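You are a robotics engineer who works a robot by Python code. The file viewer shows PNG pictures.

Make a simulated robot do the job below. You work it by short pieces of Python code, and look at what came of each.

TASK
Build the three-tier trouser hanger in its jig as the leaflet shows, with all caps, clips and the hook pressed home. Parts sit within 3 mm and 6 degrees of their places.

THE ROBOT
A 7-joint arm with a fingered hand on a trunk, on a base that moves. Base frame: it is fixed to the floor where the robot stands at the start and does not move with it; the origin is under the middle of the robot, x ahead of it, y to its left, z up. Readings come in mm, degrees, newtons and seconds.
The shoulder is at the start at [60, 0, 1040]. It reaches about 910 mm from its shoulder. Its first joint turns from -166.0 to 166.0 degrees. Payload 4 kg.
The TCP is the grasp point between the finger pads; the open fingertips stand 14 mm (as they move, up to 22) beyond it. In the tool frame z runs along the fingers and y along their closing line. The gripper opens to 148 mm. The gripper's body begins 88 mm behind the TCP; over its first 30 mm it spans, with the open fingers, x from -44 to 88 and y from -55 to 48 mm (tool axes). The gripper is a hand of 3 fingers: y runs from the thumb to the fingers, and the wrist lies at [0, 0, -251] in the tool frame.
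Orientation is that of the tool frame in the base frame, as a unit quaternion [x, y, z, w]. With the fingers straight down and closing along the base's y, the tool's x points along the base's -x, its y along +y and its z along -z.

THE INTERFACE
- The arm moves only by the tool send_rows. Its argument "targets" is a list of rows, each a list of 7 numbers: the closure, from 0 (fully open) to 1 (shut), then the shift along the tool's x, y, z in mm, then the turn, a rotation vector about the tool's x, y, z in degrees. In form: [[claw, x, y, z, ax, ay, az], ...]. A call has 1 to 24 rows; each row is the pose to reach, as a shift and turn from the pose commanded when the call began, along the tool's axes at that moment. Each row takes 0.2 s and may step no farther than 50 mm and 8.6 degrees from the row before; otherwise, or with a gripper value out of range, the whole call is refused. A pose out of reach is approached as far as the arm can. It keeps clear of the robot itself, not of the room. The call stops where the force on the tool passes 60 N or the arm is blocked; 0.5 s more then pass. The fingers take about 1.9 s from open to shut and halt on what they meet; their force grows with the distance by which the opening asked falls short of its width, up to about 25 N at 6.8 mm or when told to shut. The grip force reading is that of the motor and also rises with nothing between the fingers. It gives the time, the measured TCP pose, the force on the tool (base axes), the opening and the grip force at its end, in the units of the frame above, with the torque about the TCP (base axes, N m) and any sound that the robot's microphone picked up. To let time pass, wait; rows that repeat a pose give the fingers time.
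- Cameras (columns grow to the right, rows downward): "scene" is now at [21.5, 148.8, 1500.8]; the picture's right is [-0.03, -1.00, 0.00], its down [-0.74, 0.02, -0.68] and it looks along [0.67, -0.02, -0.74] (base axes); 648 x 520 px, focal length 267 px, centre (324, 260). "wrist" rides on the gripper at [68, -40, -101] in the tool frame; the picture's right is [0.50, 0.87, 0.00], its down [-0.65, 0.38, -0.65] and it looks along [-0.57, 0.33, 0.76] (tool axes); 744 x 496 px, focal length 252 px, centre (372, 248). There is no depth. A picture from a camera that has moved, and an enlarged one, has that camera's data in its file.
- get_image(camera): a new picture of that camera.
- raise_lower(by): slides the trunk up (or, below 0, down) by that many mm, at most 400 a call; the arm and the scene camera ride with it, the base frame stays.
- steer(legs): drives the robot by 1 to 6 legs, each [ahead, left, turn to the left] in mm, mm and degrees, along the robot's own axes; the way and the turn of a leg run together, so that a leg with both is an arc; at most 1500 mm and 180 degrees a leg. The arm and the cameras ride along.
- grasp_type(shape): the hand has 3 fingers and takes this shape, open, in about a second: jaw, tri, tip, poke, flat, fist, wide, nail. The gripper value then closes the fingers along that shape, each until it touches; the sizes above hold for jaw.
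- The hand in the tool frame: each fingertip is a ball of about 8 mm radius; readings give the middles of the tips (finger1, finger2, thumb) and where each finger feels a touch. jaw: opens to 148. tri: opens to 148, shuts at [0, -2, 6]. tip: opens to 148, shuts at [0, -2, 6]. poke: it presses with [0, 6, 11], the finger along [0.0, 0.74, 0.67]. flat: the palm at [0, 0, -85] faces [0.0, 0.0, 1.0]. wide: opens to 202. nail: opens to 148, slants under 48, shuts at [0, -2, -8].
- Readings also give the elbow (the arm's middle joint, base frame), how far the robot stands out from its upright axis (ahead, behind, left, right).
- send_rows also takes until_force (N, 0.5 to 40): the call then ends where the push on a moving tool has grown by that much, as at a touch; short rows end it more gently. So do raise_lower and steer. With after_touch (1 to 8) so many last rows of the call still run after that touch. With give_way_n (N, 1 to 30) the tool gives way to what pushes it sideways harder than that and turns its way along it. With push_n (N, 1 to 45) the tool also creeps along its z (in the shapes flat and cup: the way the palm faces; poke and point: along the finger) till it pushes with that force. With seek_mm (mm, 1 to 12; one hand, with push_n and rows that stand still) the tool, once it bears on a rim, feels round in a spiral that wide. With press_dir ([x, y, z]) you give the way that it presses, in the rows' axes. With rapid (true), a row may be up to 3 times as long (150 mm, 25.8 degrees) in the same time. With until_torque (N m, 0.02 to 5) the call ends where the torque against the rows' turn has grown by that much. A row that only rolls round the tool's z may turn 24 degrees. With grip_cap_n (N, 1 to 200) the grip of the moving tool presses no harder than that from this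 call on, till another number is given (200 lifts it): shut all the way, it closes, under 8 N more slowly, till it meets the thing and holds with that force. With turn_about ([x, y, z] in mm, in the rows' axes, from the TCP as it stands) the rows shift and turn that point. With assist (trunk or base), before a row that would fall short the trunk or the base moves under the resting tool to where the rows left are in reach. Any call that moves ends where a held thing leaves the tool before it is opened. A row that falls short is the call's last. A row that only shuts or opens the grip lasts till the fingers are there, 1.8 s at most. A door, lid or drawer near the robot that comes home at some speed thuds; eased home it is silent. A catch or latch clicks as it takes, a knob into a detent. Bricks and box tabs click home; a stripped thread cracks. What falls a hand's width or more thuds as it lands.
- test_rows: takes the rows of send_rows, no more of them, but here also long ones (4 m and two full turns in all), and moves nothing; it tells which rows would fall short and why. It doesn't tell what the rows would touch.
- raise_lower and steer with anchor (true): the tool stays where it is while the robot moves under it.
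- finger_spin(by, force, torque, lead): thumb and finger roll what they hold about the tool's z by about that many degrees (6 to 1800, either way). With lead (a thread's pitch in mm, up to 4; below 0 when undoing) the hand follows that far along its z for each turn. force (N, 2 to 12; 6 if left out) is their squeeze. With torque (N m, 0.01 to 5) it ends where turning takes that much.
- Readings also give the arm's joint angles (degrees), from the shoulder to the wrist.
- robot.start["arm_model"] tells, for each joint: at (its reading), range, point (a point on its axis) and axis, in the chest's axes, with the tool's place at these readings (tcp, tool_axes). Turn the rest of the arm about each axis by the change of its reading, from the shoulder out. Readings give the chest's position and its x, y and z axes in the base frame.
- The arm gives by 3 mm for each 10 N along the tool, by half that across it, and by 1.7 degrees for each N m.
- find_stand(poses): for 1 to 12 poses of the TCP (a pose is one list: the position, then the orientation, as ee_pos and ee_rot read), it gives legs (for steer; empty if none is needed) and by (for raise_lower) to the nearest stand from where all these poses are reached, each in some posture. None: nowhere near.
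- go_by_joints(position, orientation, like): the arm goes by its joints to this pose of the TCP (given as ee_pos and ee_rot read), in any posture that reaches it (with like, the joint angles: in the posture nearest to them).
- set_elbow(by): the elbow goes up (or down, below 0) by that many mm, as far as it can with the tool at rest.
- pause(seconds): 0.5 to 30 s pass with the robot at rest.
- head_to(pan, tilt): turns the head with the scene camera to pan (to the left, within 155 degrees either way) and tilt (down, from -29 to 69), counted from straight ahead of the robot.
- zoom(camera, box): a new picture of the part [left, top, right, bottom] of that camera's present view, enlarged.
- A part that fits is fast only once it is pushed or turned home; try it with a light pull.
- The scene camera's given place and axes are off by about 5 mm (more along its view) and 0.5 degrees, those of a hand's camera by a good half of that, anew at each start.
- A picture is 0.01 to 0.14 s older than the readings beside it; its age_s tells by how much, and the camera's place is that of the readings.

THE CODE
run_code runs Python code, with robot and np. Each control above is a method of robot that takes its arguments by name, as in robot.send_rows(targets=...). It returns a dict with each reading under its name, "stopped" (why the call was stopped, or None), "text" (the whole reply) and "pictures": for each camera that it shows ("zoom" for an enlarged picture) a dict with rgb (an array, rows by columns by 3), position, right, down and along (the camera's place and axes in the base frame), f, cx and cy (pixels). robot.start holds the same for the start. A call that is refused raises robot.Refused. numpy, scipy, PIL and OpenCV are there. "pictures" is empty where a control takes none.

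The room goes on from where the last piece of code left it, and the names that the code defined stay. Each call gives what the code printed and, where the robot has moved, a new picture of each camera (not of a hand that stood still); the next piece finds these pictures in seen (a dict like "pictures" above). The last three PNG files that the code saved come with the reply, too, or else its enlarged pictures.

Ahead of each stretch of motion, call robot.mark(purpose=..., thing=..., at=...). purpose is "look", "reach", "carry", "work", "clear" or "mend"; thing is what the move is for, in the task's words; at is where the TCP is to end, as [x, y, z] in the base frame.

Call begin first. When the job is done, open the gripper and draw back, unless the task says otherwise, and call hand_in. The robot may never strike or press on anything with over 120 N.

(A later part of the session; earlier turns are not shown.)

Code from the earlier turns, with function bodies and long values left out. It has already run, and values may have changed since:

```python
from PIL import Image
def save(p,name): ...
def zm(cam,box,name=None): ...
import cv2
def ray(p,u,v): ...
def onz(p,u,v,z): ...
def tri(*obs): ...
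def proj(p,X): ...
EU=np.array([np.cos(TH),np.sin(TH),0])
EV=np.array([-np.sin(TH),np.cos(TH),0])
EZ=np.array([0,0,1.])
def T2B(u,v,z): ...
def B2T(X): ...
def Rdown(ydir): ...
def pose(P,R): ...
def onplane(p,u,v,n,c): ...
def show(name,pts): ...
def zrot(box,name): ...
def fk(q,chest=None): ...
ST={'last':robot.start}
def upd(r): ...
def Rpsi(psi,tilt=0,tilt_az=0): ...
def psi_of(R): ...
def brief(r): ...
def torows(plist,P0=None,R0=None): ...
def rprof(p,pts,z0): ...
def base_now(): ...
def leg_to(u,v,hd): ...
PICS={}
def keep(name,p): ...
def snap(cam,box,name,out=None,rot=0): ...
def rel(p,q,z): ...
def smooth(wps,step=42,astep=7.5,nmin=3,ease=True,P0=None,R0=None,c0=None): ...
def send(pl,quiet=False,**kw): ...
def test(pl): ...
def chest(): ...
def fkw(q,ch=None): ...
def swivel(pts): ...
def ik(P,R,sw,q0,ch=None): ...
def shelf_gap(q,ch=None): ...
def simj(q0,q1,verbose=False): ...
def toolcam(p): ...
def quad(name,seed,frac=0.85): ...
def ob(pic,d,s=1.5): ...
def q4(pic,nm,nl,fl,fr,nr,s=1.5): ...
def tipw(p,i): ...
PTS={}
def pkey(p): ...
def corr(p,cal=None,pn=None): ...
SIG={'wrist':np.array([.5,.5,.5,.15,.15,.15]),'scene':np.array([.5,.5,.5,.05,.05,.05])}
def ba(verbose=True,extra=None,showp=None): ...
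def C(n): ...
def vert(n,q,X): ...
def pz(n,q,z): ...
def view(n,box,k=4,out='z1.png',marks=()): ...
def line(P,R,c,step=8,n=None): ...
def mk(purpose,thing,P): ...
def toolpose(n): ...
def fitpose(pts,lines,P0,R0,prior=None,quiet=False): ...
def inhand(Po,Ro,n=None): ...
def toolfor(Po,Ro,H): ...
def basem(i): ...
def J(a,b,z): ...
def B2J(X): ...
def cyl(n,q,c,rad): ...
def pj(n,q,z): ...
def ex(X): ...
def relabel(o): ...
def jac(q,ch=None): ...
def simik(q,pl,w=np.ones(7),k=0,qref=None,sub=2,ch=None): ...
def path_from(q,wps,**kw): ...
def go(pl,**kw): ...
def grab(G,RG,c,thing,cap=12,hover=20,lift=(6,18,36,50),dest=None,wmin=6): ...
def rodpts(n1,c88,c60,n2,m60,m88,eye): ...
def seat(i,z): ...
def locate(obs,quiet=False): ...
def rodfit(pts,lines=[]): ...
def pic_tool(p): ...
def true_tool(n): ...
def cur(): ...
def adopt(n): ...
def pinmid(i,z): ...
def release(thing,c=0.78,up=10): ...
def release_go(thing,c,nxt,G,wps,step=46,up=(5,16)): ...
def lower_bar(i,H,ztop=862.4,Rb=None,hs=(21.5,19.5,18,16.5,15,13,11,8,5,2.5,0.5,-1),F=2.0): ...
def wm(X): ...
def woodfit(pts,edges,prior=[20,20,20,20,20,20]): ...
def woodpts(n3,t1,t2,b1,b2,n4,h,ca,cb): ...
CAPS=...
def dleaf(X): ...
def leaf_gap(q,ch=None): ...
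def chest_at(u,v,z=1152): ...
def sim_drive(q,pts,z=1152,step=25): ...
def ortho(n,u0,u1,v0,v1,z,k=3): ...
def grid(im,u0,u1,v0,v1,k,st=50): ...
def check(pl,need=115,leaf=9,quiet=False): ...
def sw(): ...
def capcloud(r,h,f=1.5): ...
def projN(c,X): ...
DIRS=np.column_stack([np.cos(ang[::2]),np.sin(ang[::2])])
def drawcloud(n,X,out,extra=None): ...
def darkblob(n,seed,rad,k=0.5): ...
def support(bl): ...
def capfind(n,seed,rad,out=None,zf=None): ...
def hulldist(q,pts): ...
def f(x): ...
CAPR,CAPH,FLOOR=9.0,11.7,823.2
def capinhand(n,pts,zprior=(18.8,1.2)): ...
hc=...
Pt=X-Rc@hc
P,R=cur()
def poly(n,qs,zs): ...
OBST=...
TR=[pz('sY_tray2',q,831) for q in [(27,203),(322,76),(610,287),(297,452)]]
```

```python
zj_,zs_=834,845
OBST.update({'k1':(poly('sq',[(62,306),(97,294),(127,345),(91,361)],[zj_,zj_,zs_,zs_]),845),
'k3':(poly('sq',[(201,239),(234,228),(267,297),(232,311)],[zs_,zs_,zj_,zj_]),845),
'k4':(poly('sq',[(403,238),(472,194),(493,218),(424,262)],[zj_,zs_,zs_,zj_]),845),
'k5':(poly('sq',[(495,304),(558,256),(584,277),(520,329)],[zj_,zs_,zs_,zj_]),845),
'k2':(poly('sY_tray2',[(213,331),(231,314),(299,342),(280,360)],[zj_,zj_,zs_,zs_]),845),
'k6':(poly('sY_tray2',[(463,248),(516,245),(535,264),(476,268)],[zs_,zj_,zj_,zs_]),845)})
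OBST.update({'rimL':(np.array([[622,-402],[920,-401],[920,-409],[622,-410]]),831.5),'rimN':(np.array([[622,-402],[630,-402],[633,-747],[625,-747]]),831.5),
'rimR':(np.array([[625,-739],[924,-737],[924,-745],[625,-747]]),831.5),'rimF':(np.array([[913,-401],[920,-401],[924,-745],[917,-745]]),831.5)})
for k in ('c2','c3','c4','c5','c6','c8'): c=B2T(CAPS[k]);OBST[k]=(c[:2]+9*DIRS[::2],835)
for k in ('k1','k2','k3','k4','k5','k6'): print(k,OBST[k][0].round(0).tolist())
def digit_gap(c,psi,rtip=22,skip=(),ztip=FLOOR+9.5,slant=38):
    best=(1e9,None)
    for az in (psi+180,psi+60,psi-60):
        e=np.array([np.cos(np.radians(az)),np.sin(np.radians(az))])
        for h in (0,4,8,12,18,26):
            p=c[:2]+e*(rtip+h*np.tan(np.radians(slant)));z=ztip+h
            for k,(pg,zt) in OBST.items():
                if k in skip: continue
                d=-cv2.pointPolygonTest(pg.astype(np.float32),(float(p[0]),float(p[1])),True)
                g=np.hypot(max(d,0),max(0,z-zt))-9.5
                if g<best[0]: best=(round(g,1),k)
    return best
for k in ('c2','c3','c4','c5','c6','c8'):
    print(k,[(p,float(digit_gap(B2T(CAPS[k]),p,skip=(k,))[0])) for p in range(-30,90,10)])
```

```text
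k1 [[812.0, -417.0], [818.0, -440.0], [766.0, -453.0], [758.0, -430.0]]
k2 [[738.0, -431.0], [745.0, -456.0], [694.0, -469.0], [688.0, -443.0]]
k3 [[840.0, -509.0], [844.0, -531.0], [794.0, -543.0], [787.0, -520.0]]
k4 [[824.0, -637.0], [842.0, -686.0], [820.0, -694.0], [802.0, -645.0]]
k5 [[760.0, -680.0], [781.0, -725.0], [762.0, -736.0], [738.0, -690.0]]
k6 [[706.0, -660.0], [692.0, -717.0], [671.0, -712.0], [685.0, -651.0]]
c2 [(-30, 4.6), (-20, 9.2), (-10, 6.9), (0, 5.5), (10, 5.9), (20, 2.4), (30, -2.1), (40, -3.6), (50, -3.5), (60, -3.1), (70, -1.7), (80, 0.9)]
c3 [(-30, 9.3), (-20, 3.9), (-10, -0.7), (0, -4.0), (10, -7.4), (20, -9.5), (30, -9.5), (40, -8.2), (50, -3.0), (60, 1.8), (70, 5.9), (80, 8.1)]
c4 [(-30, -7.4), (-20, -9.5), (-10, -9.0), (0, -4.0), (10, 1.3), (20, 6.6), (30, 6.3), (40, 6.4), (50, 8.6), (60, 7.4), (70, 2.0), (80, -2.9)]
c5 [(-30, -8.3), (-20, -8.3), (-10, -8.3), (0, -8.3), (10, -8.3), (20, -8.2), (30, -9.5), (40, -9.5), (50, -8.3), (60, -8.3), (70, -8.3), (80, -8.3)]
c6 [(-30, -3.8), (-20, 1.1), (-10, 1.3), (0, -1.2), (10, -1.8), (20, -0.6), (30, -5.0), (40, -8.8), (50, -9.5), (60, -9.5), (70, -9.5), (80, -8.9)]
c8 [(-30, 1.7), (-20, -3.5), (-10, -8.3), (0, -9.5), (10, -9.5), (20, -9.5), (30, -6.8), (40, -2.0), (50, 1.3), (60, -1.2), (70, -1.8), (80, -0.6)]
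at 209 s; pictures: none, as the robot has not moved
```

```python
import inspect
p=robot.get_image(camera='scene')['pictures']['scene'];Image.fromarray(p['rgb'].astype(np.uint8)).resize((1296,1040)).save('s.png')
p=robot.get_image(camera='wrist')['pictures']['wrist'];Image.fromarray(p['rgb'].astype(np.uint8)).resize((1488,992)).save('w.png')
brief(ST['last'])
for k in ['L0','L1','L2','L3','R0','R1','R2','R3']: print(k,B2T(PTS[k]),B2J(PTS[k]))
print(B2T(Pt))
print({k:v for k,v in OBST.items()})
```

```text
t 208.7 stop: None | uvz [619.9 -76.9 882.7] psi 30.0 zax [-0.1  0.1] | F [0.1 0.7 0.1] Tq [0.0, 0.02, 0.0] w 15.8 g 12.3
   q [-39.0, 75.2, 39.4, 43.5, -40.5, 70.8, 36.8] elbow [ 476.9 -354.2 1213.4] chest [ 173.1 -586.4 1154.8] tips [[12.1, 6.4, 5.2], [-11.9, 6.2, 4.8], [-0.3, -13.7, 4.0]]
   > touch: [[8.0, 4.2, 5.6], [-7.0, 3.4, 6.9], [0.5, -8.1, 4.5]]
   > joints allow a turn about the tool's z of: [150.0, -210.0]
   > stops so far: 1
L0 [425.7 -80.4 869. ] [-97.3 137.3 869. ]
L1 [491.1 -80.1 869. ] [-31.9 137.  869. ]
L2 [556.  -79.1 868.9] [ 33.  137.4 868.9]
L3 [620.9 -78.2 869. ] [ 97.9 137.6 869. ]
R0 [ 428.4 -356.7  869. ] [ -97.2 -139.   869. ]
R1 [ 493.5 -356.1  869. ] [ -32.1 -139.   869. ]
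R2 [ 558.7 -355.4  869. ] [  33.1 -139.   869. ]
R3 [ 624.4 -354.9  868.9] [  98.8 -139.   868.9]
[621.4 -78.6 881.3]
{'k1': (array([[ 812.4, -417.1],
       [ 817.6, -439.5],
       [ 765.9, -452.6],
       [ 758.3, -430.1]]), 845), 'k3': (array([[ 839.6, -509.2],
       [ 844.5, -531.1],
       [ 794.1, -542.7],
       [ 787.5, -519.6]]), 845), 'k4': (array([[ 824.1, -636.6],
       [ 842.4, -686. ],
       [ 819.8, -693.8],
       [ 802.1, -645. ]]), 845), 'k5': (array([[ 760.4, -680. ],
       [ 781.2, -725.3],
       [ 761.7, -736.2],
       [ 738.4, -689.9]]), 845), 'k2': (array([[ 738.4, -430.9],
       [ 745.1, -456.2],
       [ 694.4, -468.9],
       [ 688.1, -442.7]]), 845), 'k6': (array([[ 705.6, -660.5],
       [ 692.4, -716.6],
       [ 670.5, -712.2],
       [ 685.3, -651.5]]), 845), 'hookbase': (array([[ 720.2, -570.2],
       [ 714.8, -592. ],
       [ 688.2, -577.9],
       [ 693.2, -554.9]]), 838), 'hook': (array([[ 749.7, -512.4],
       [ 756.2, -539.9],
       [ 741.7, -557.9],
       [ 710.9, -569.3],
       [ 708.5, -528.2],
       [ 724.8, -502. ]]), 830), 'rimL': (array([[ 622, -402],
       [ 920, -401],
       [ 920, -409],
       [ 622, -410]]), 831.5), 'rimN': (array([[ 622, -402],
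       [ 630, -402],
       [ 633, -747],
       [ 625, -747]]), 831.5), 'rimR': (array([[ 625, -739],
       [ 924, -737],
       [ 924, -745],
       [ 625, -747]]), 831.5), 'rimF': (array([[ 913, -401],
       [ 920, -401],
       [ 924, -745],
       [ 917, -745]]), 831.5), 'c2': (array([[ 858. , -568.5],
       [ 856.8, -564. ],
       [ 853.5, -560.7],
       [ 849. , -559.5],
       [ 844.5, -560.7],
       [ 841.2, -564. ],
       [ 840. , -568.5],
       [ 841.2, -573. ],
       [ 844.5, -576.3],
       [ 849. , -577.5],
       [ 853.5, -576.3],
       [ 856.8, -573. ]]), 835), 'c3': (array([[ 806.5, -571.1],
       [ 805.3, -566.6],
       [ 802. , -563.3],
       [ 797.5, -562.1],
       [ 793. , -563.3],
       [ 789.7, -566.6],
       [ 788.5, -571.1],
       [ 789.7, -575.6],
       [ 793. , -578.9],
       [ 797.5, -580.1],
       [ 802. , -578.9],
       [ 805.3, -575.6]]), 835), 'c4': (array([[ 877.8, -693.5],
       [ 876.6, -689. ],
       [ 873.3, -685.7],
       [ 868.8, -684.5],
       [ 864.3, -685.7],
       [ 861. , -689. ],
       [ 859.8, -693.5],
       [ 861. , -698. ],
       [ 864.3, -701.3],
       [ 868.8, -702.5],
       [ 873.3, -701.3],
       [ 876.6, -698. ]]), 835), 'c5': (array([[ 834.2, -722.8],
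       [ 833. , -718.3],
       [ 829.7, -715. ],
       [ 825.2, -713.8],
       [ 820.7, -715. ],
       [ 817.4, -718.3],
       [ 816.2, -722.8],
       [ 817.4, -727.3],
       [ 820.7, -730.6],
       [ 825.2, -731.8],
       [ 829.7, -730.6],
       [ 833. , -727.3]]), 835), 'c6': (array([[ 720.2, -631.4],
       [ 719. , -626.9],
       [ 715.7, -623.6],
       [ 711.2, -622.4],
       [ 706.7, -623.6],
       [ 703.4, -626.9],
       [ 702.2, -631.4],
       [ 703.4, -635.9],
       [ 706.7, -639.2],
       [ 711.2, -640.4],
       [ 715.7, -639.2],
       [ 719. , -635.9]]), 835), 'c8': (array([[ 678.4, -637.8],
       [ 677.2, -633.3],
       [ 673.9, -630.1],
       [ 669.4, -628.8],
       [ 664.9, -630.1],
       [ 661.6, -633.3],
       [ 660.4, -637.8],
       [ 661.6, -642.3],
       [ 664.9, -645.6],
       [ 669.4, -646.8],
       [ 673.9, -645.6],
       [ 677.2, -642.3]]), 835)}
at 209 s; pictures: s.png, w.png
```

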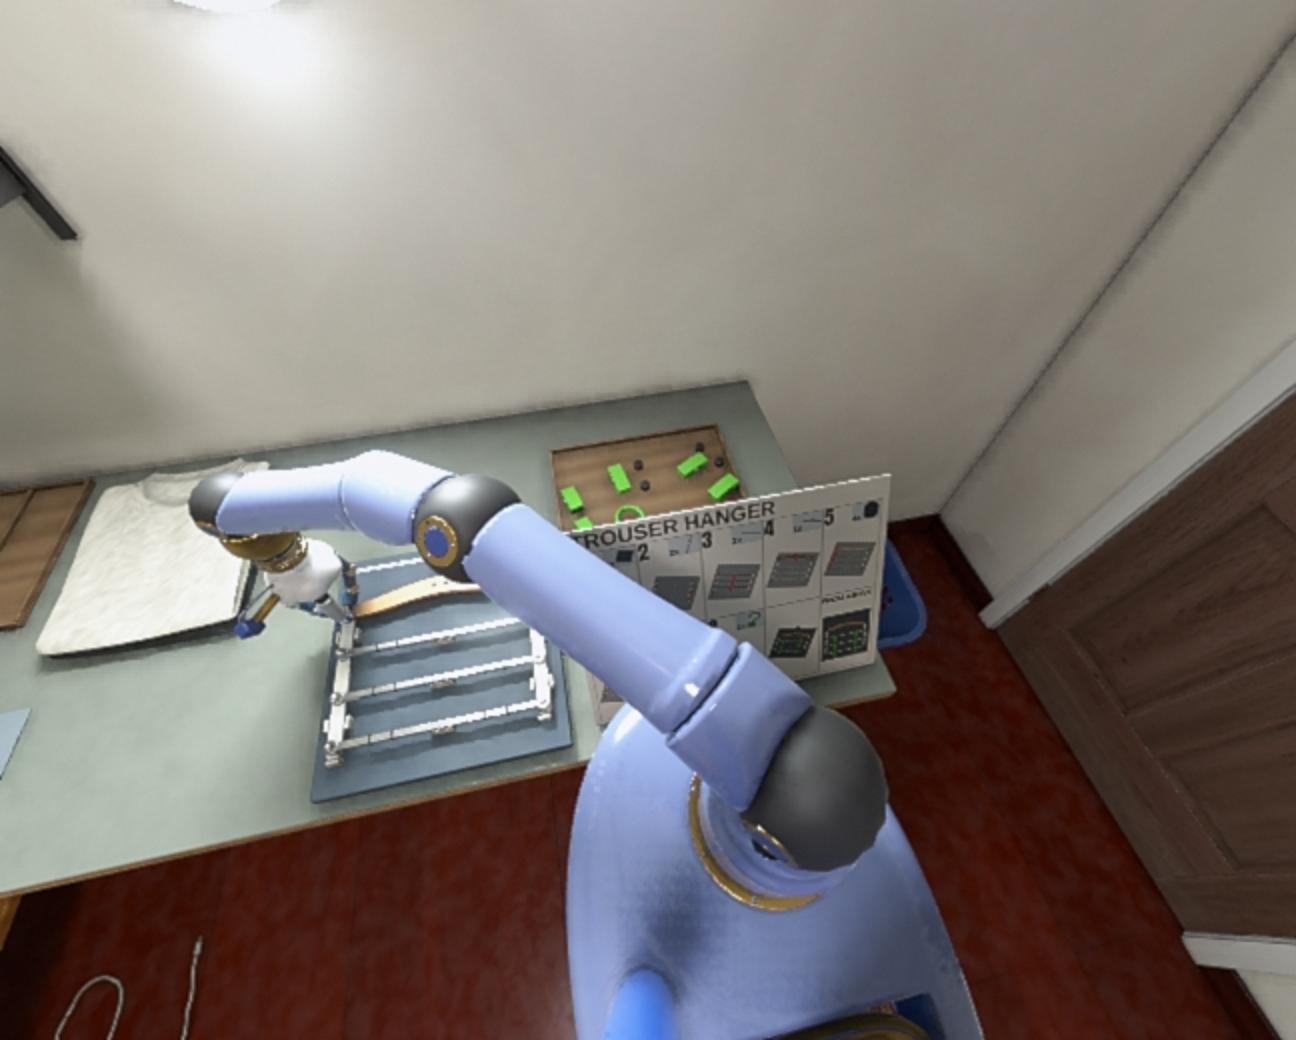

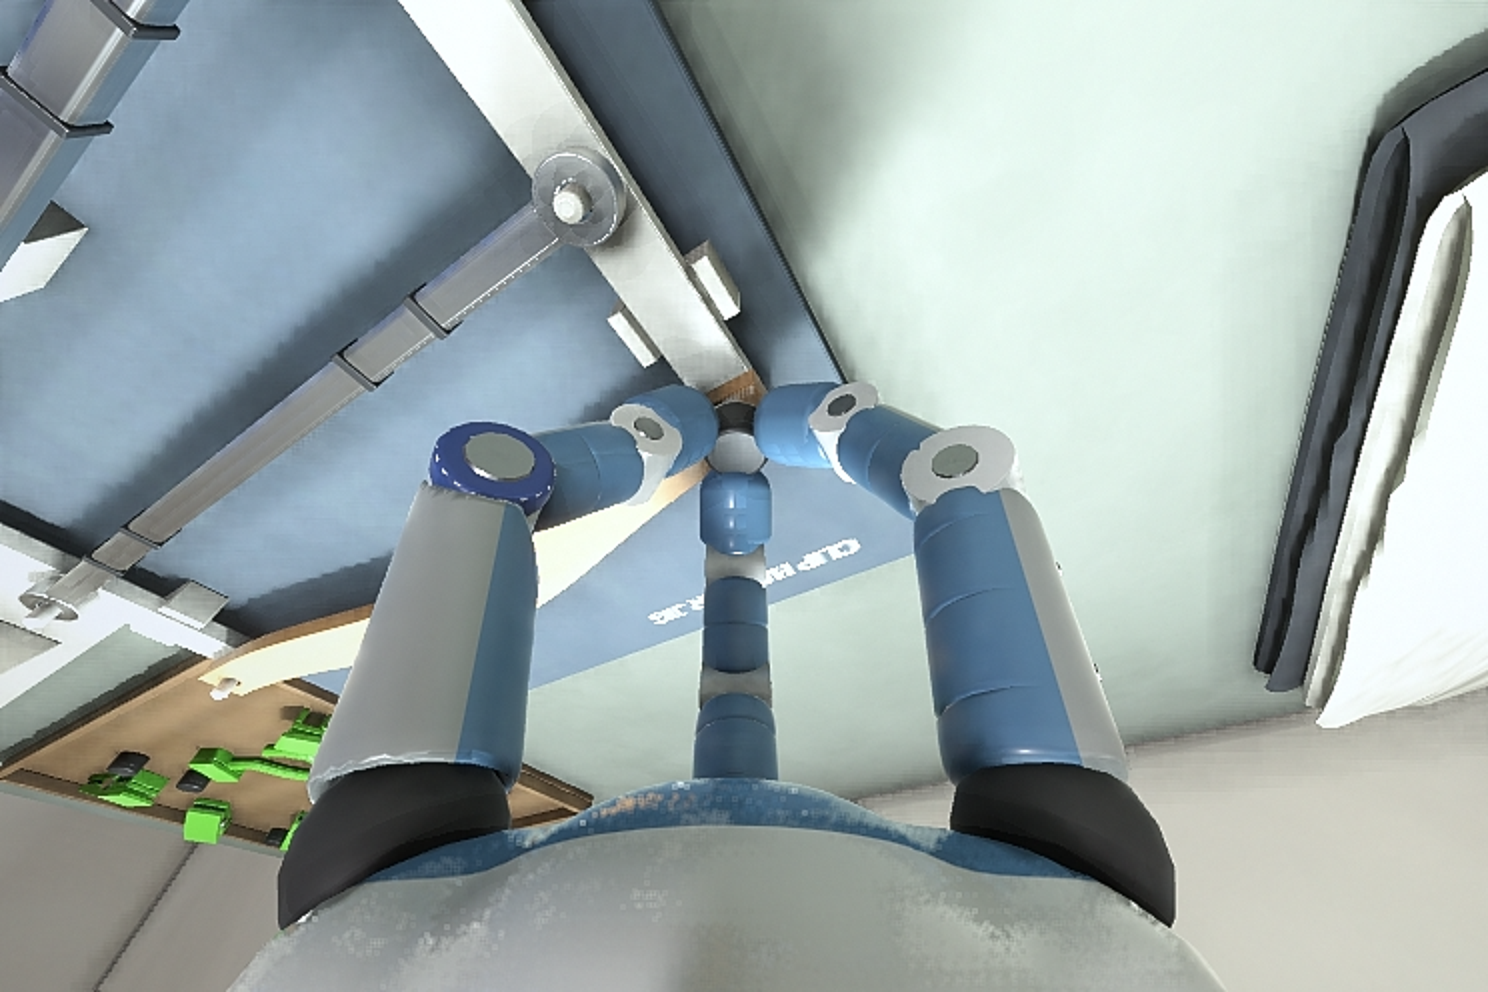

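```python
q=snap('scene',[280,230,450,360],'leaf_n','leaf.png')
for nme in ['c2','c3','c4','c6','c8']:
    c=B2T(CAPS[nme])
    print(nme,c,[(ps,digit_gap(np.array(c),ps,22,skip=(nme,))) for ps in range(-40,81,10)])
```

```text
c2 [ 849.  -568.5  823.2] [(-40, (np.float64(0.9), 'k3')), (-30, (np.float64(4.6), 'k3')), (-20, (np.float64(9.2), 'k3')), (-10, (np.float64(6.9), 'c3')), (0, (np.float64(5.5), 'c3')), (10, (np.float64(5.9), 'c3')), (20, (np.float64(2.4), 'k3')), (30, (np.float64(-2.1), 'k3')), (40, (np.float64(-3.6), 'k3')), (50, (np.float64(-3.5), 'k3')), (60, (np.float64(-3.1), 'k3')), (70, (np.float64(-1.7), 'k3')), (80, (np.float64(0.9), 'k3'))]
c3 [ 797.5 -571.1  823.2] [(-40, (np.float64(8.1), 'c2')), (-30, (np.float64(9.3), 'k3')), (-20, (np.float64(3.9), 'k3')), (-10, (np.float64(-0.7), 'k3')), (0, (np.float64(-4.0), 'k3')), (10, (np.float64(-7.4), 'k3')), (20, (np.float64(-9.5), 'k3')), (30, (np.float64(-9.5), 'k3')), (40, (np.float64(-8.2), 'k3')), (50, (np.float64(-3.0), 'k3')), (60, (np.float64(1.8), 'k3')), (70, (np.float64(5.9), 'c2')), (80, (np.float64(8.1), 'c2'))]
c4 [ 868.8 -693.5  823.2] [(-40, (np.float64(-2.9), 'k4')), (-30, (np.float64(-7.4), 'k4')), (-20, (np.float64(-9.5), 'k4')), (-10, (np.float64(-9.0), 'k4')), (0, (np.float64(-4.0), 'k4')), (10, (np.float64(1.3), 'k4')), (20, (np.float64(6.6), 'k4')), (30, (np.float64(6.3), 'c5')), (40, (np.float64(6.4), 'c5')), (50, (np.float64(8.6), 'c5')), (60, (np.float64(7.4), 'k4')), (70, (np.float64(2.0), 'k4')), (80, (np.float64(-2.9), 'k4'))]
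c6 [ 711.2 -631.4  823.2] [(-40, (np.float64(-8.9), 'k6')), (-30, (np.float64(-3.8), 'k6')), (-20, (np.float64(1.1), 'k6')), (-10, (np.float64(1.3), 'c8')), (0, (np.float64(-1.2), 'c8')), (10, (np.float64(-1.8), 'c8')), (20, (np.float64(-0.6), 'c8')), (30, (np.float64(-5.0), 'k6')), (40, (np.float64(-8.8), 'k6')), (50, (np.float64(-9.5), 'k6')), (60, (np.float64(-9.5), 'k6')), (70, (np.float64(-9.5), 'k6')), (80, (np.float64(-8.9), 'k6'))]
c8 [ 669.4 -637.8  823.2] [(-40, (np.float64(-0.6), 'c6')), (-30, (np.float64(1.7), 'k6')), (-20, (np.float64(-3.5), 'k6')), (-10, (np.float64(-8.3), 'k6')), (0, (np.float64(-9.5), 'k6')), (10, (np.float64(-9.5), 'k6')), (20, (np.float64(-9.5), 'k6')), (30, (np.float64(-6.8), 'k6')), (40, (np.float64(-2.0), 'k6')), (50, (np.float64(1.3), 'c6')), (60, (np.float64(-1.2), 'c6')), (70, (np.float64(-1.8), 'c6')), (80, (np.float64(-0.6), 'c6'))]
at 209 s; pictures: leaf.png
```

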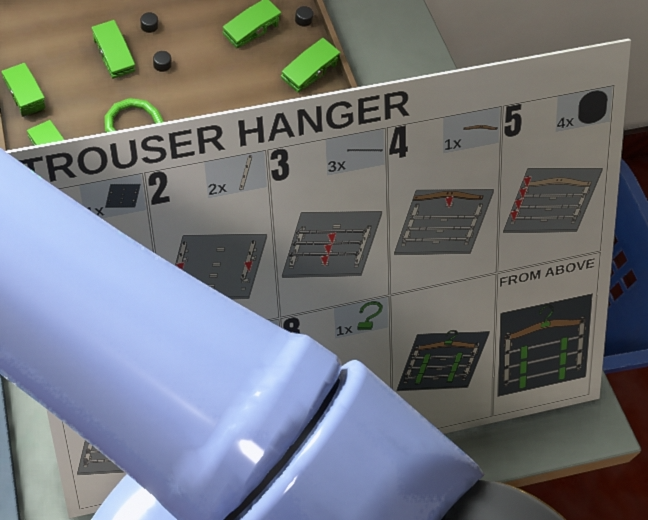

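```python
ZG=841.6
c=B2T(CAPS['c2']);G=T2B(c[0],c[1],ZG);RG=Rpsi(-20)
wps=[(0.8,T2B(730,-260,915),Rpsi(12)),(0.8,T2B(810,-430,910),Rpsi(-8)),(0.8,T2B(c[0]-3,c[1]+12,ZG+42),RG),(0.8,G+EZ*24,RG)]
r=release_go('cap',0.8,'cap',G,wps)
q=snap('wrist',[290,140,450,300],'c2a','c2a.png')
```

```text
rows 18 leaf gaps [ 75.  76. 185. 214. 203.] end swivel -29 end q [ 12.  70.  31.  56. -33.  62.  37.] margins [125.  43. 107.  42. 124.  43. 131.] OK
rows 15 leaf gaps [ 74.  76. 185. 213. 203.] end swivel -28 end q [ 12.  70.  30.  55. -33.  62.  36.] margins [128.  46. 108.  46. 124.  45. 131.] OK
t 214.0 stop: None | uvz [ 849.1 -568.3  868.3] psi -20.4 zax [0.  0.2] | F [-0.3  0.5 -0.1] Tq [-0.03, -0.0, -0.01] w 31.2 g 0.0
   q [12.5, 69.2, 30.6, 56.3, -32.6, 61.7, 36.9] elbow [ 553.5 -633.9 1242.6] chest [ 172.8 -585.6 1153.5] tips [[19.1, 11.1, 4.8], [-19.6, 11.1, 5.3], [-0.2, -21.9, 5.1]]
   > joints allow a turn about the tool's z of: [160.0, -220.0]
   > stops so far: 1
   swivel -28 leaf gaps [ 76.  78. 250. 281. 285.]
at 214 s; pictures: scene, wrist, c2a.png
```

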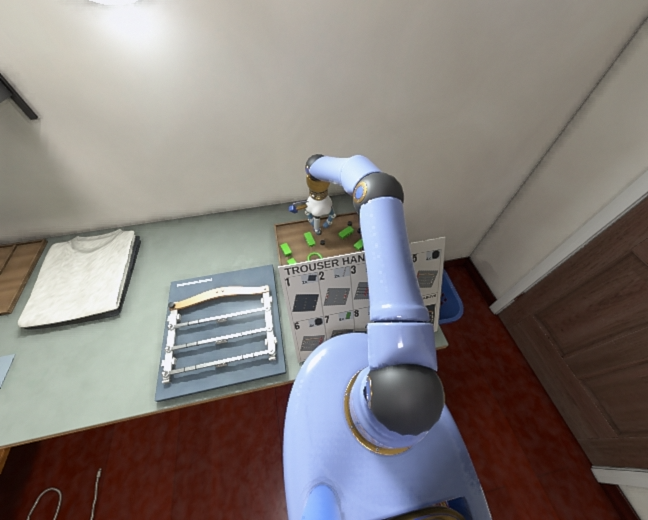

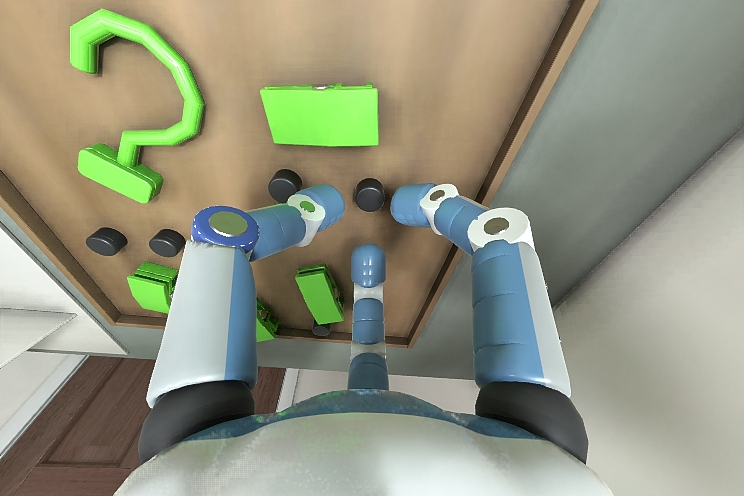

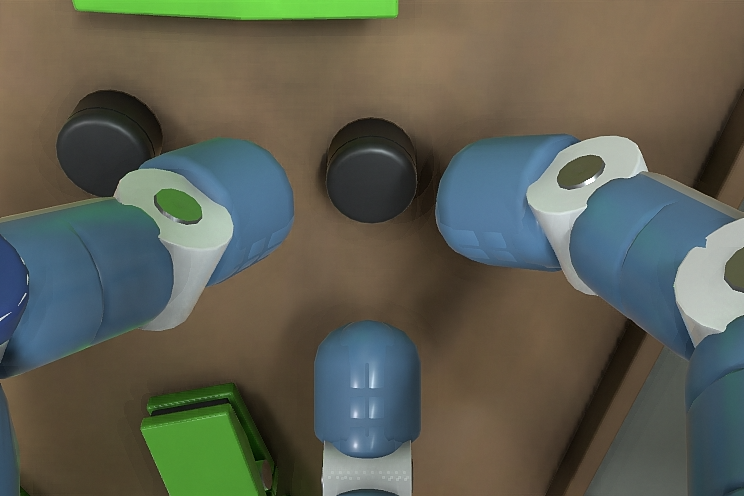

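```python
Y=capfind('c2a',(371,170),80,'c2fit.png')
snap('wrist',[50,0,230,220],'hook_v1','hook1.png')
snap('wrist',[245,60,395,160],'k3_v1','k3.png')
snap('wrist',[70,200,370,400],'right_v1')
snap('wrist',[0,0,744,496],'c2full')
```

```text
cap [ 847.8 -568.2  823.2] median res 2.3
at 214 s; pictures: c2fit.png, hook1.png, k3.png
```

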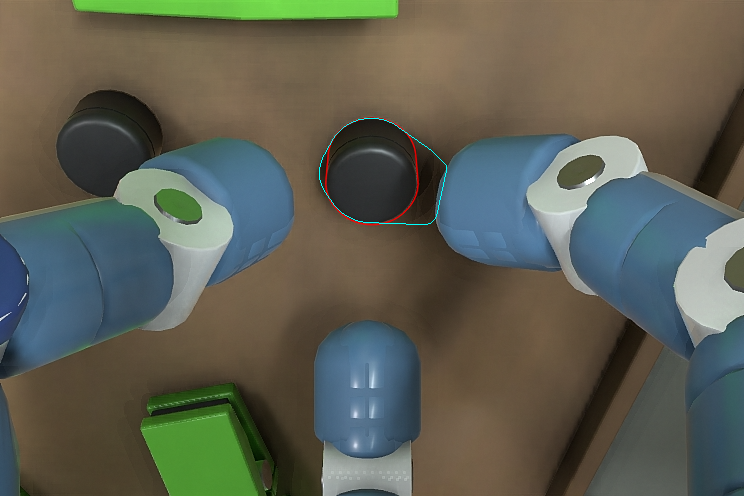

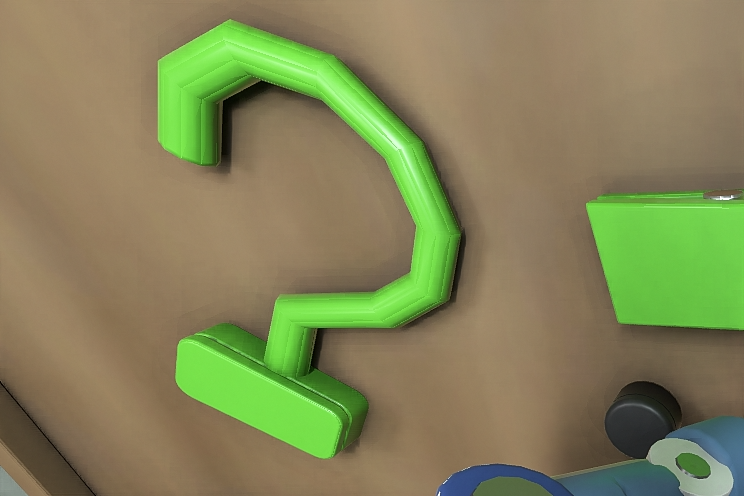

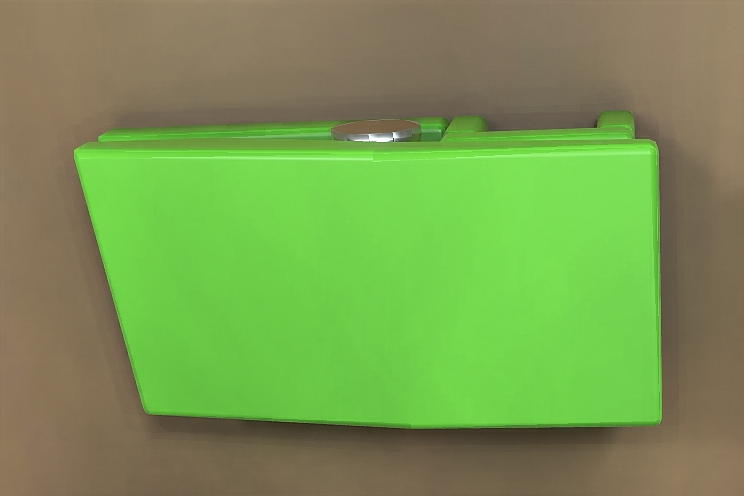

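```python
G=Y.copy();G[2]=ZG
Pt=PTS['L2'].copy();Pt[2]=881.3
r=grab(G,RG,0.8,'cap',cap=16,dest=Pt,lift=(6,18,36,56))
q=snap('wrist',[320,175,420,255],'c2h','c2h.png')
```

```text
t 215.9 stop: stopped in row 4: the force on the tool changed by as much as was asked; the commanded pose now lies on the row's line, as far along as the tool got | uvz [ 848.  -568.   840.3] psi -19.9 zax [ 0.  -0.3] | F [ 0.3 -0.2 -0.2] Tq [0.0, 0.01, -0.03] w 31.2 g 0.1
   q [11.7, 71.8, 29.5, 55.6, -33.2, 59.6, 36.8] elbow [ 558.6 -634.2 1226.6] chest [ 172.8 -585.6 1153.5] tips [[19.1, 11.1, 4.8], [-19.6, 11.1, 5.3], [-0.2, -21.9, 5.1]]
   > joints allow a turn about the tool's z of: [160.0, -220.0]
   > stops so far: 1
   > stopped in row 4: the force on the tool changed by as much as was asked; the commanded pose now lies on the row's line, as far along as the tool got
t 217.4 stop: None | uvz [ 848.  -568.   840.2] psi -19.9 zax [ 0.  -0.3] | F [ 0.6  0.1 -0.2] Tq [-0.0, -0.02, 0.04] w 16.8 g 16.1
   q [11.7, 71.8, 29.5, 55.6, -33.2, 59.6, 36.8] elbow [ 558.6 -634.2 1226.6] chest [ 172.8 -585.6 1153.5] tips [[12.6, 5.5, 4.7], [-11.3, 7.5, 4.7], [0.0, -14.2, 5.6]]
   > touch: [[8.2, 4.1, 5.4], [-6.6, 4.6, 5.0], [-1.4, -8.4, 4.9]]
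   > joints allow a turn about the tool's z of: [160.0, -220.0]
   > stops so far: 1
t 218.7 stop: None | uvz [ 846.7 -567.1  896.9] psi -20.1 zax [ 0.1 -0.4] | F [-0.1  0.2 -1. ] Tq [0.05, 0.01, 0.01] w 16.7 g 16.2
   q [12.3, 65.8, 30.2, 57.3, -31.1, 63.8, 36.3] elbow [ 550.  -635.1 1260.8] chest [ 172.8 -585.6 1153.5] tips [[11.6, 6.6, 5.3], [-11.6, 5.9, 5.1], [0.0, -14.2, 5.6]]
   > touch: [[8.3, 4.4, 5.1], [-8.1, 4.4, 5.6], [-0.1, -7.9, 5.7]]
   > joints allow a turn about the tool's z of: [160.0, -220.0]
   > stops so far: 1
at 219 s; pictures: scene, wrist, c2h.png
```

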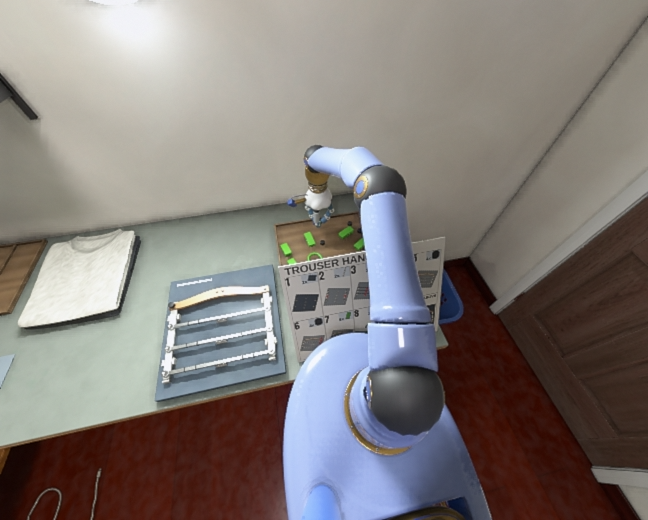

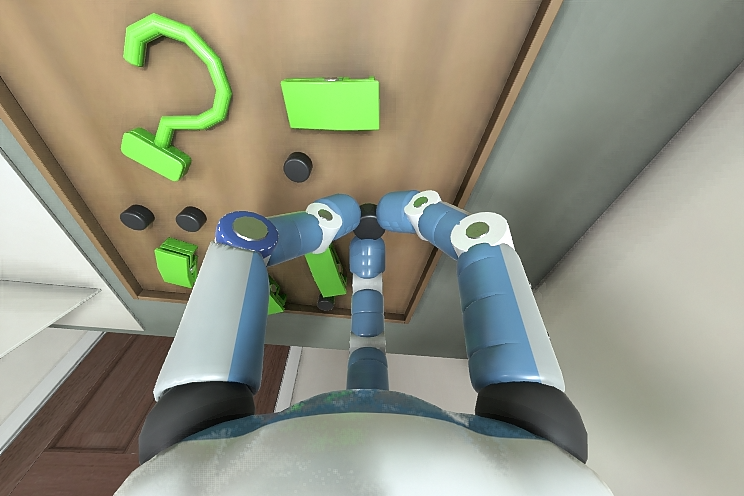

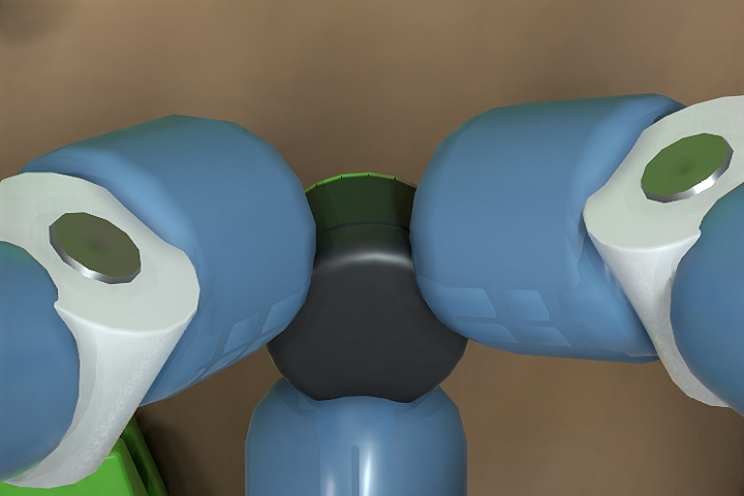

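```python
hc=capinhand('c2h',[(307,189),(330,178),(362,172),(392,176),(414,185),(268,346),(280,372),(467,342),(455,372)])
Rc=Rpsi(30)
def seatP(pin,hc,R,zb=862.4):
    X=PTS[pin].copy();X[2]=zb
    return X-R@hc
Pt=seatP('L2',hc,Rc);print(B2T(Pt))
mk('carry','cap',Pt)
wps=[(1,T2B(810,-430,910),Rpsi(-8)),(1,T2B(715,-255,915),Rpsi(12)),(1,Pt+EZ*26+EU*12-EV*12,Rc),(1,Pt+EZ*17,Rc)]
r=go(smooth(wps,step=46))
q=snap('wrist',[0,0,744,496],'L2a','L2a.png')
```

```text
cap bottom centre in hand [0.06, 0.5, 17.86] res [-0.3 -0.4 -0.5  0.1  0.8  1.  -0.4  0.6 -1.1  0.1  1.  -0.8]
[555.6 -79.4 880.3]
rows 15 leaf gaps [ 97.  99. 179. 212. 198.] end swivel -35 end q [-38.  65.  39.  64. -40.  63.  48.] margins [126.  53. 108.  57. 124.  51. 124.] OK
t 222.1 stop: None | uvz [554.1 -79.7 897.9] psi 30.3 zax [-0.2 -0. ] | F [-0.5 -0.4 -0.5] Tq [0.02, 0.02, 0.04] w 16.5 g 15.8
   q [-38.3, 65.2, 38.6, 63.6, -39.1, 63.4, 47.1] elbow [ 465.6 -370.5 1272. ] chest [ 172.7 -585.6 1153.6] tips [[11.0, 7.5, 5.5], [-12.1, 7.0, 4.6], [-0.1, -13.3, 3.5]]
   > touch: [[7.8, 4.6, 5.0], [-7.6, 5.8, 4.6], [-0.4, -7.3, 4.7]]
   > joints allow a turn about the tool's z of: [170.0, -230.0]
   > stops so far: 1
   swivel -34 leaf gaps [128. 128. 286. 350. 294.]
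at 222 s; pictures: scene, wrist, L2a.png
```

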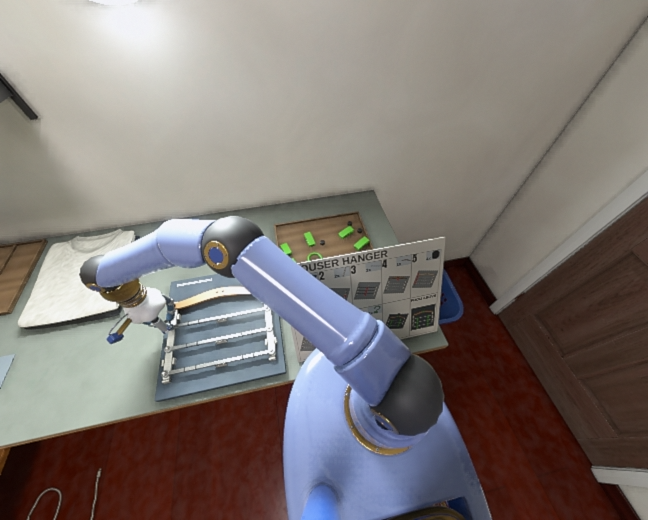

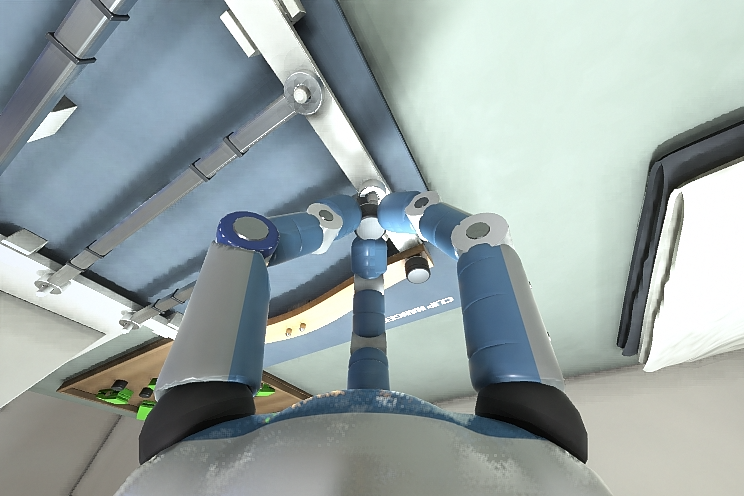

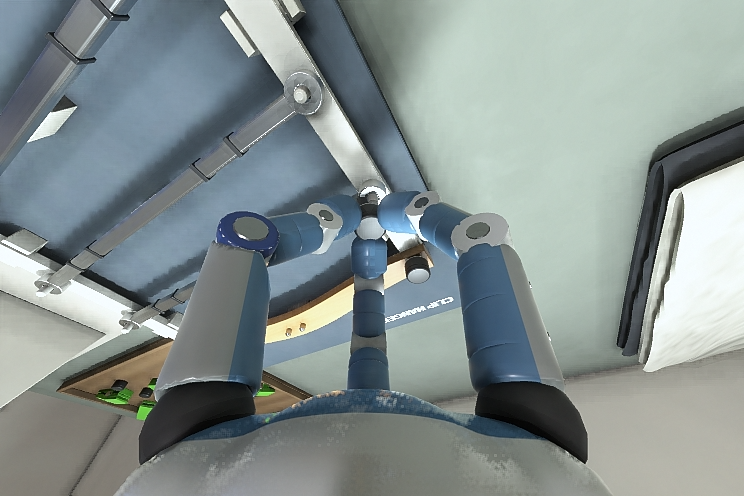

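```python
def mark_pts(n,names,out,extra=()):
    im=np.ascontiguousarray(np.asarray(PICS[n]['rgb']).astype(np.uint8).copy())
    for X in list(names)+list(extra):
        P=PTS[X] if isinstance(X,str) else X
        u,v=proj(C(n),P)
        if 0<=u<im.shape[1] and 0<=v<im.shape[0]:
            cv2.drawMarker(im,(int(u),int(v)),(255,0,0),cv2.MARKER_CROSS,9,1)
            print(n,X if isinstance(X,str) else B2T(X),round(float(u),1),round(float(v),1))
    Image.fromarray(im).save(out)
snap('wrist',[320,165,420,245],'L2b');mark_pts('L2b',['L2'],'a.png')
snap('wrist',[255,60,355,127],'L2c');mark_pts('L2c',['L1'],'b.png')
snap('wrist',[370,235,470,302],'L2d');mark_pts('L2d',['L3'],'c.png')
```

```text
L2b L2 395.2 260.4
L2c L1 349.9 310.0
L2d L3 353.1 271.2
at 222 s; pictures: a.png, b.png, c.png
```

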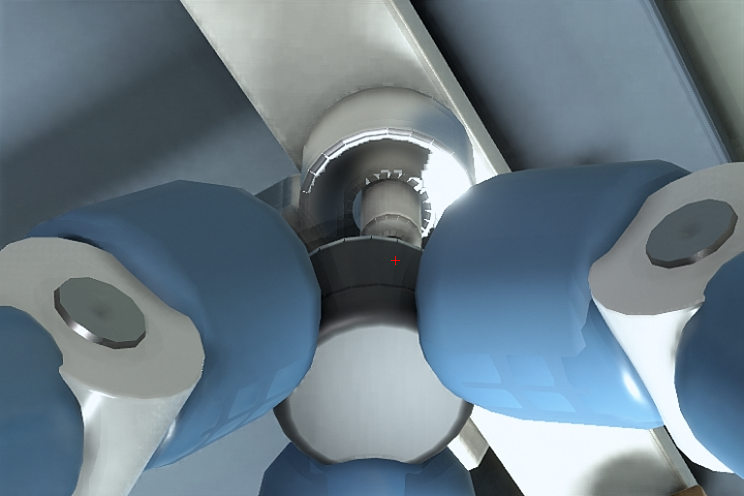

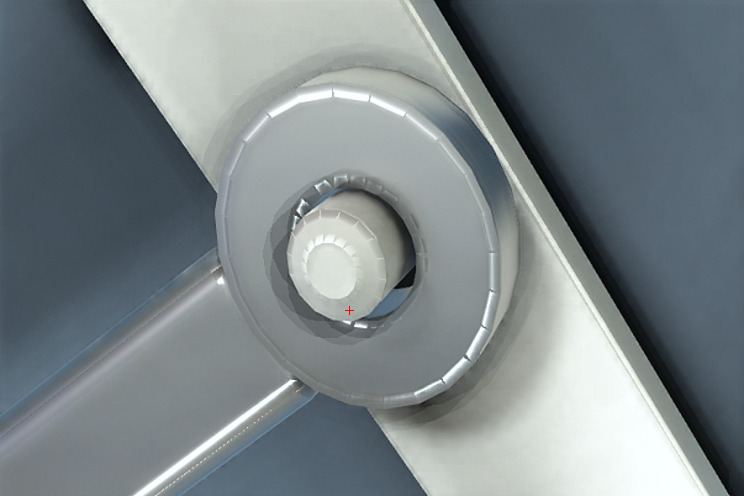

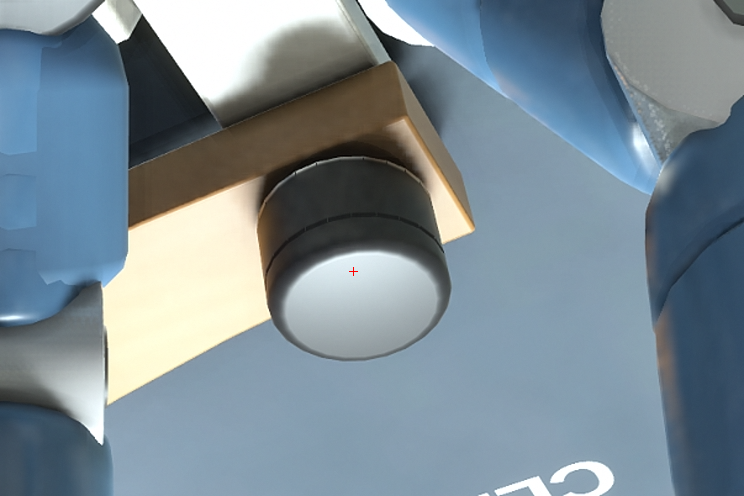

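```python
snap('wrist',[205,0,325,80],'L2e');mark_pts('L2e',[k for k in PTS if k.startswith('cn')],'a.png')
snap('wrist',[0,80,120,160],'L2f');mark_pts('L2f',[k for k in PTS if k.startswith('s')],'b.png')
snap('wrist',[0,215,180,335],'L2g');mark_pts('L2g',[k for k in PTS if k[0] in 'dR'],'c.png')
```

```text
L2e cn_fl 598.6 92.7
L2e cn_fr 283.1 372.0
L2e cn_nr 107.8 128.7
L2f s1fl 343.5 218.1
L2f s1fr 194.2 395.2
L2f s1nl 203.5 106.0
L2f s1nr 59.0 299.1
L2g R2 520.1 484.1
L2g dn_fl 139.0 159.7
L2g dn_fr 73.2 217.7
L2g dn_nl 28.1 103.5
L2g R1 172.1 331.1
L2g df_nl 708.1 448.5
at 222 s; pictures: a.png, b.png, c.png
```

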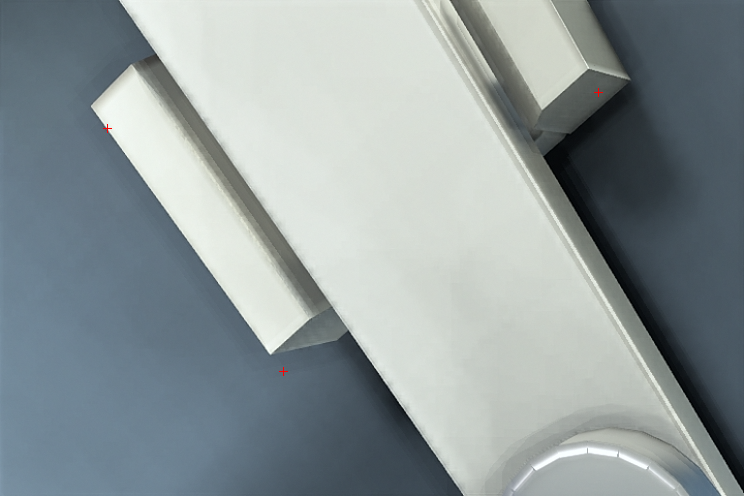

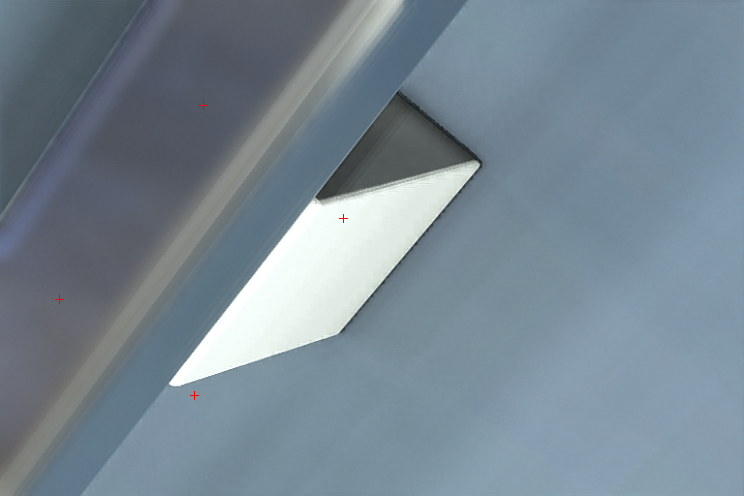

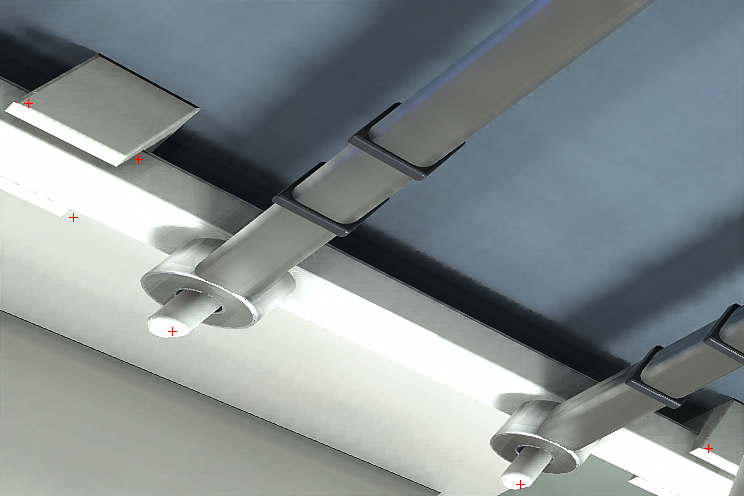

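```python
obs=[('L2e','cn_fl',587,69,2),('L2e','cn_fr',271,353,2),('L2e','cn_nr',91,106,2),('L2f','s1fl',318,202,2),('L2f','s1fr',172,385,2),('L2g','dn_fl',117,166,4),('L2g','dn_nl',5,110,4)]
locate(obs)
print('L1',pj('L2c',(331,270),869),B2J(PTS['L1']))
print('R1',pj('L2g',(163,327),869),B2J(PTS['R1']))
print('R2',pj('L2g',(514,483),869),B2J(PTS['R2']))
for n in ['L2b','L2c','L2d']: mark_pts(n,['L1','L2','L3'],n+'.png',extra=[PTS[k]-EZ*6.6 for k in ['L1','L2','L3']])
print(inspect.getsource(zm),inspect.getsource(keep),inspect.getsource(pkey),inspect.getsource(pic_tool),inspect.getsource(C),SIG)
```

```text
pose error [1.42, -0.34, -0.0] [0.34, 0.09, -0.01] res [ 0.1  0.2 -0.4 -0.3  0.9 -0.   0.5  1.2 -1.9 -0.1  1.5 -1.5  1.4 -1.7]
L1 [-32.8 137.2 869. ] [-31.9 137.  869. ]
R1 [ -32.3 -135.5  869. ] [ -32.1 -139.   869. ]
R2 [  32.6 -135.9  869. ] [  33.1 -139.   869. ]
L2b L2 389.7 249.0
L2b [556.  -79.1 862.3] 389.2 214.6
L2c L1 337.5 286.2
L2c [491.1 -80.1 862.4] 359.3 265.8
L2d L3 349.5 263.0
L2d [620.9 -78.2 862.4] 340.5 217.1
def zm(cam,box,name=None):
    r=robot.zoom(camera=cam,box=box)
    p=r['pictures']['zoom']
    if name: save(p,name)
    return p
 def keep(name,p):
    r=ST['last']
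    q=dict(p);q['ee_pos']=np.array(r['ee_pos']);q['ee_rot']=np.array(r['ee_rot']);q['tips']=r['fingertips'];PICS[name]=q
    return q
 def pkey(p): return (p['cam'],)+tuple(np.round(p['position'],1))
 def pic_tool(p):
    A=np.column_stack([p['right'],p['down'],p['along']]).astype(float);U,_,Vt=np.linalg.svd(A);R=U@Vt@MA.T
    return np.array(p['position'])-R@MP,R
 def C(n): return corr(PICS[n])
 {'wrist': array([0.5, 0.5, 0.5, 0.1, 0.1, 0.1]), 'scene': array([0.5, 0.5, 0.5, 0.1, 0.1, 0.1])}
at 222 s; pictures: L2b.png, L2c.png, L2d.png
```

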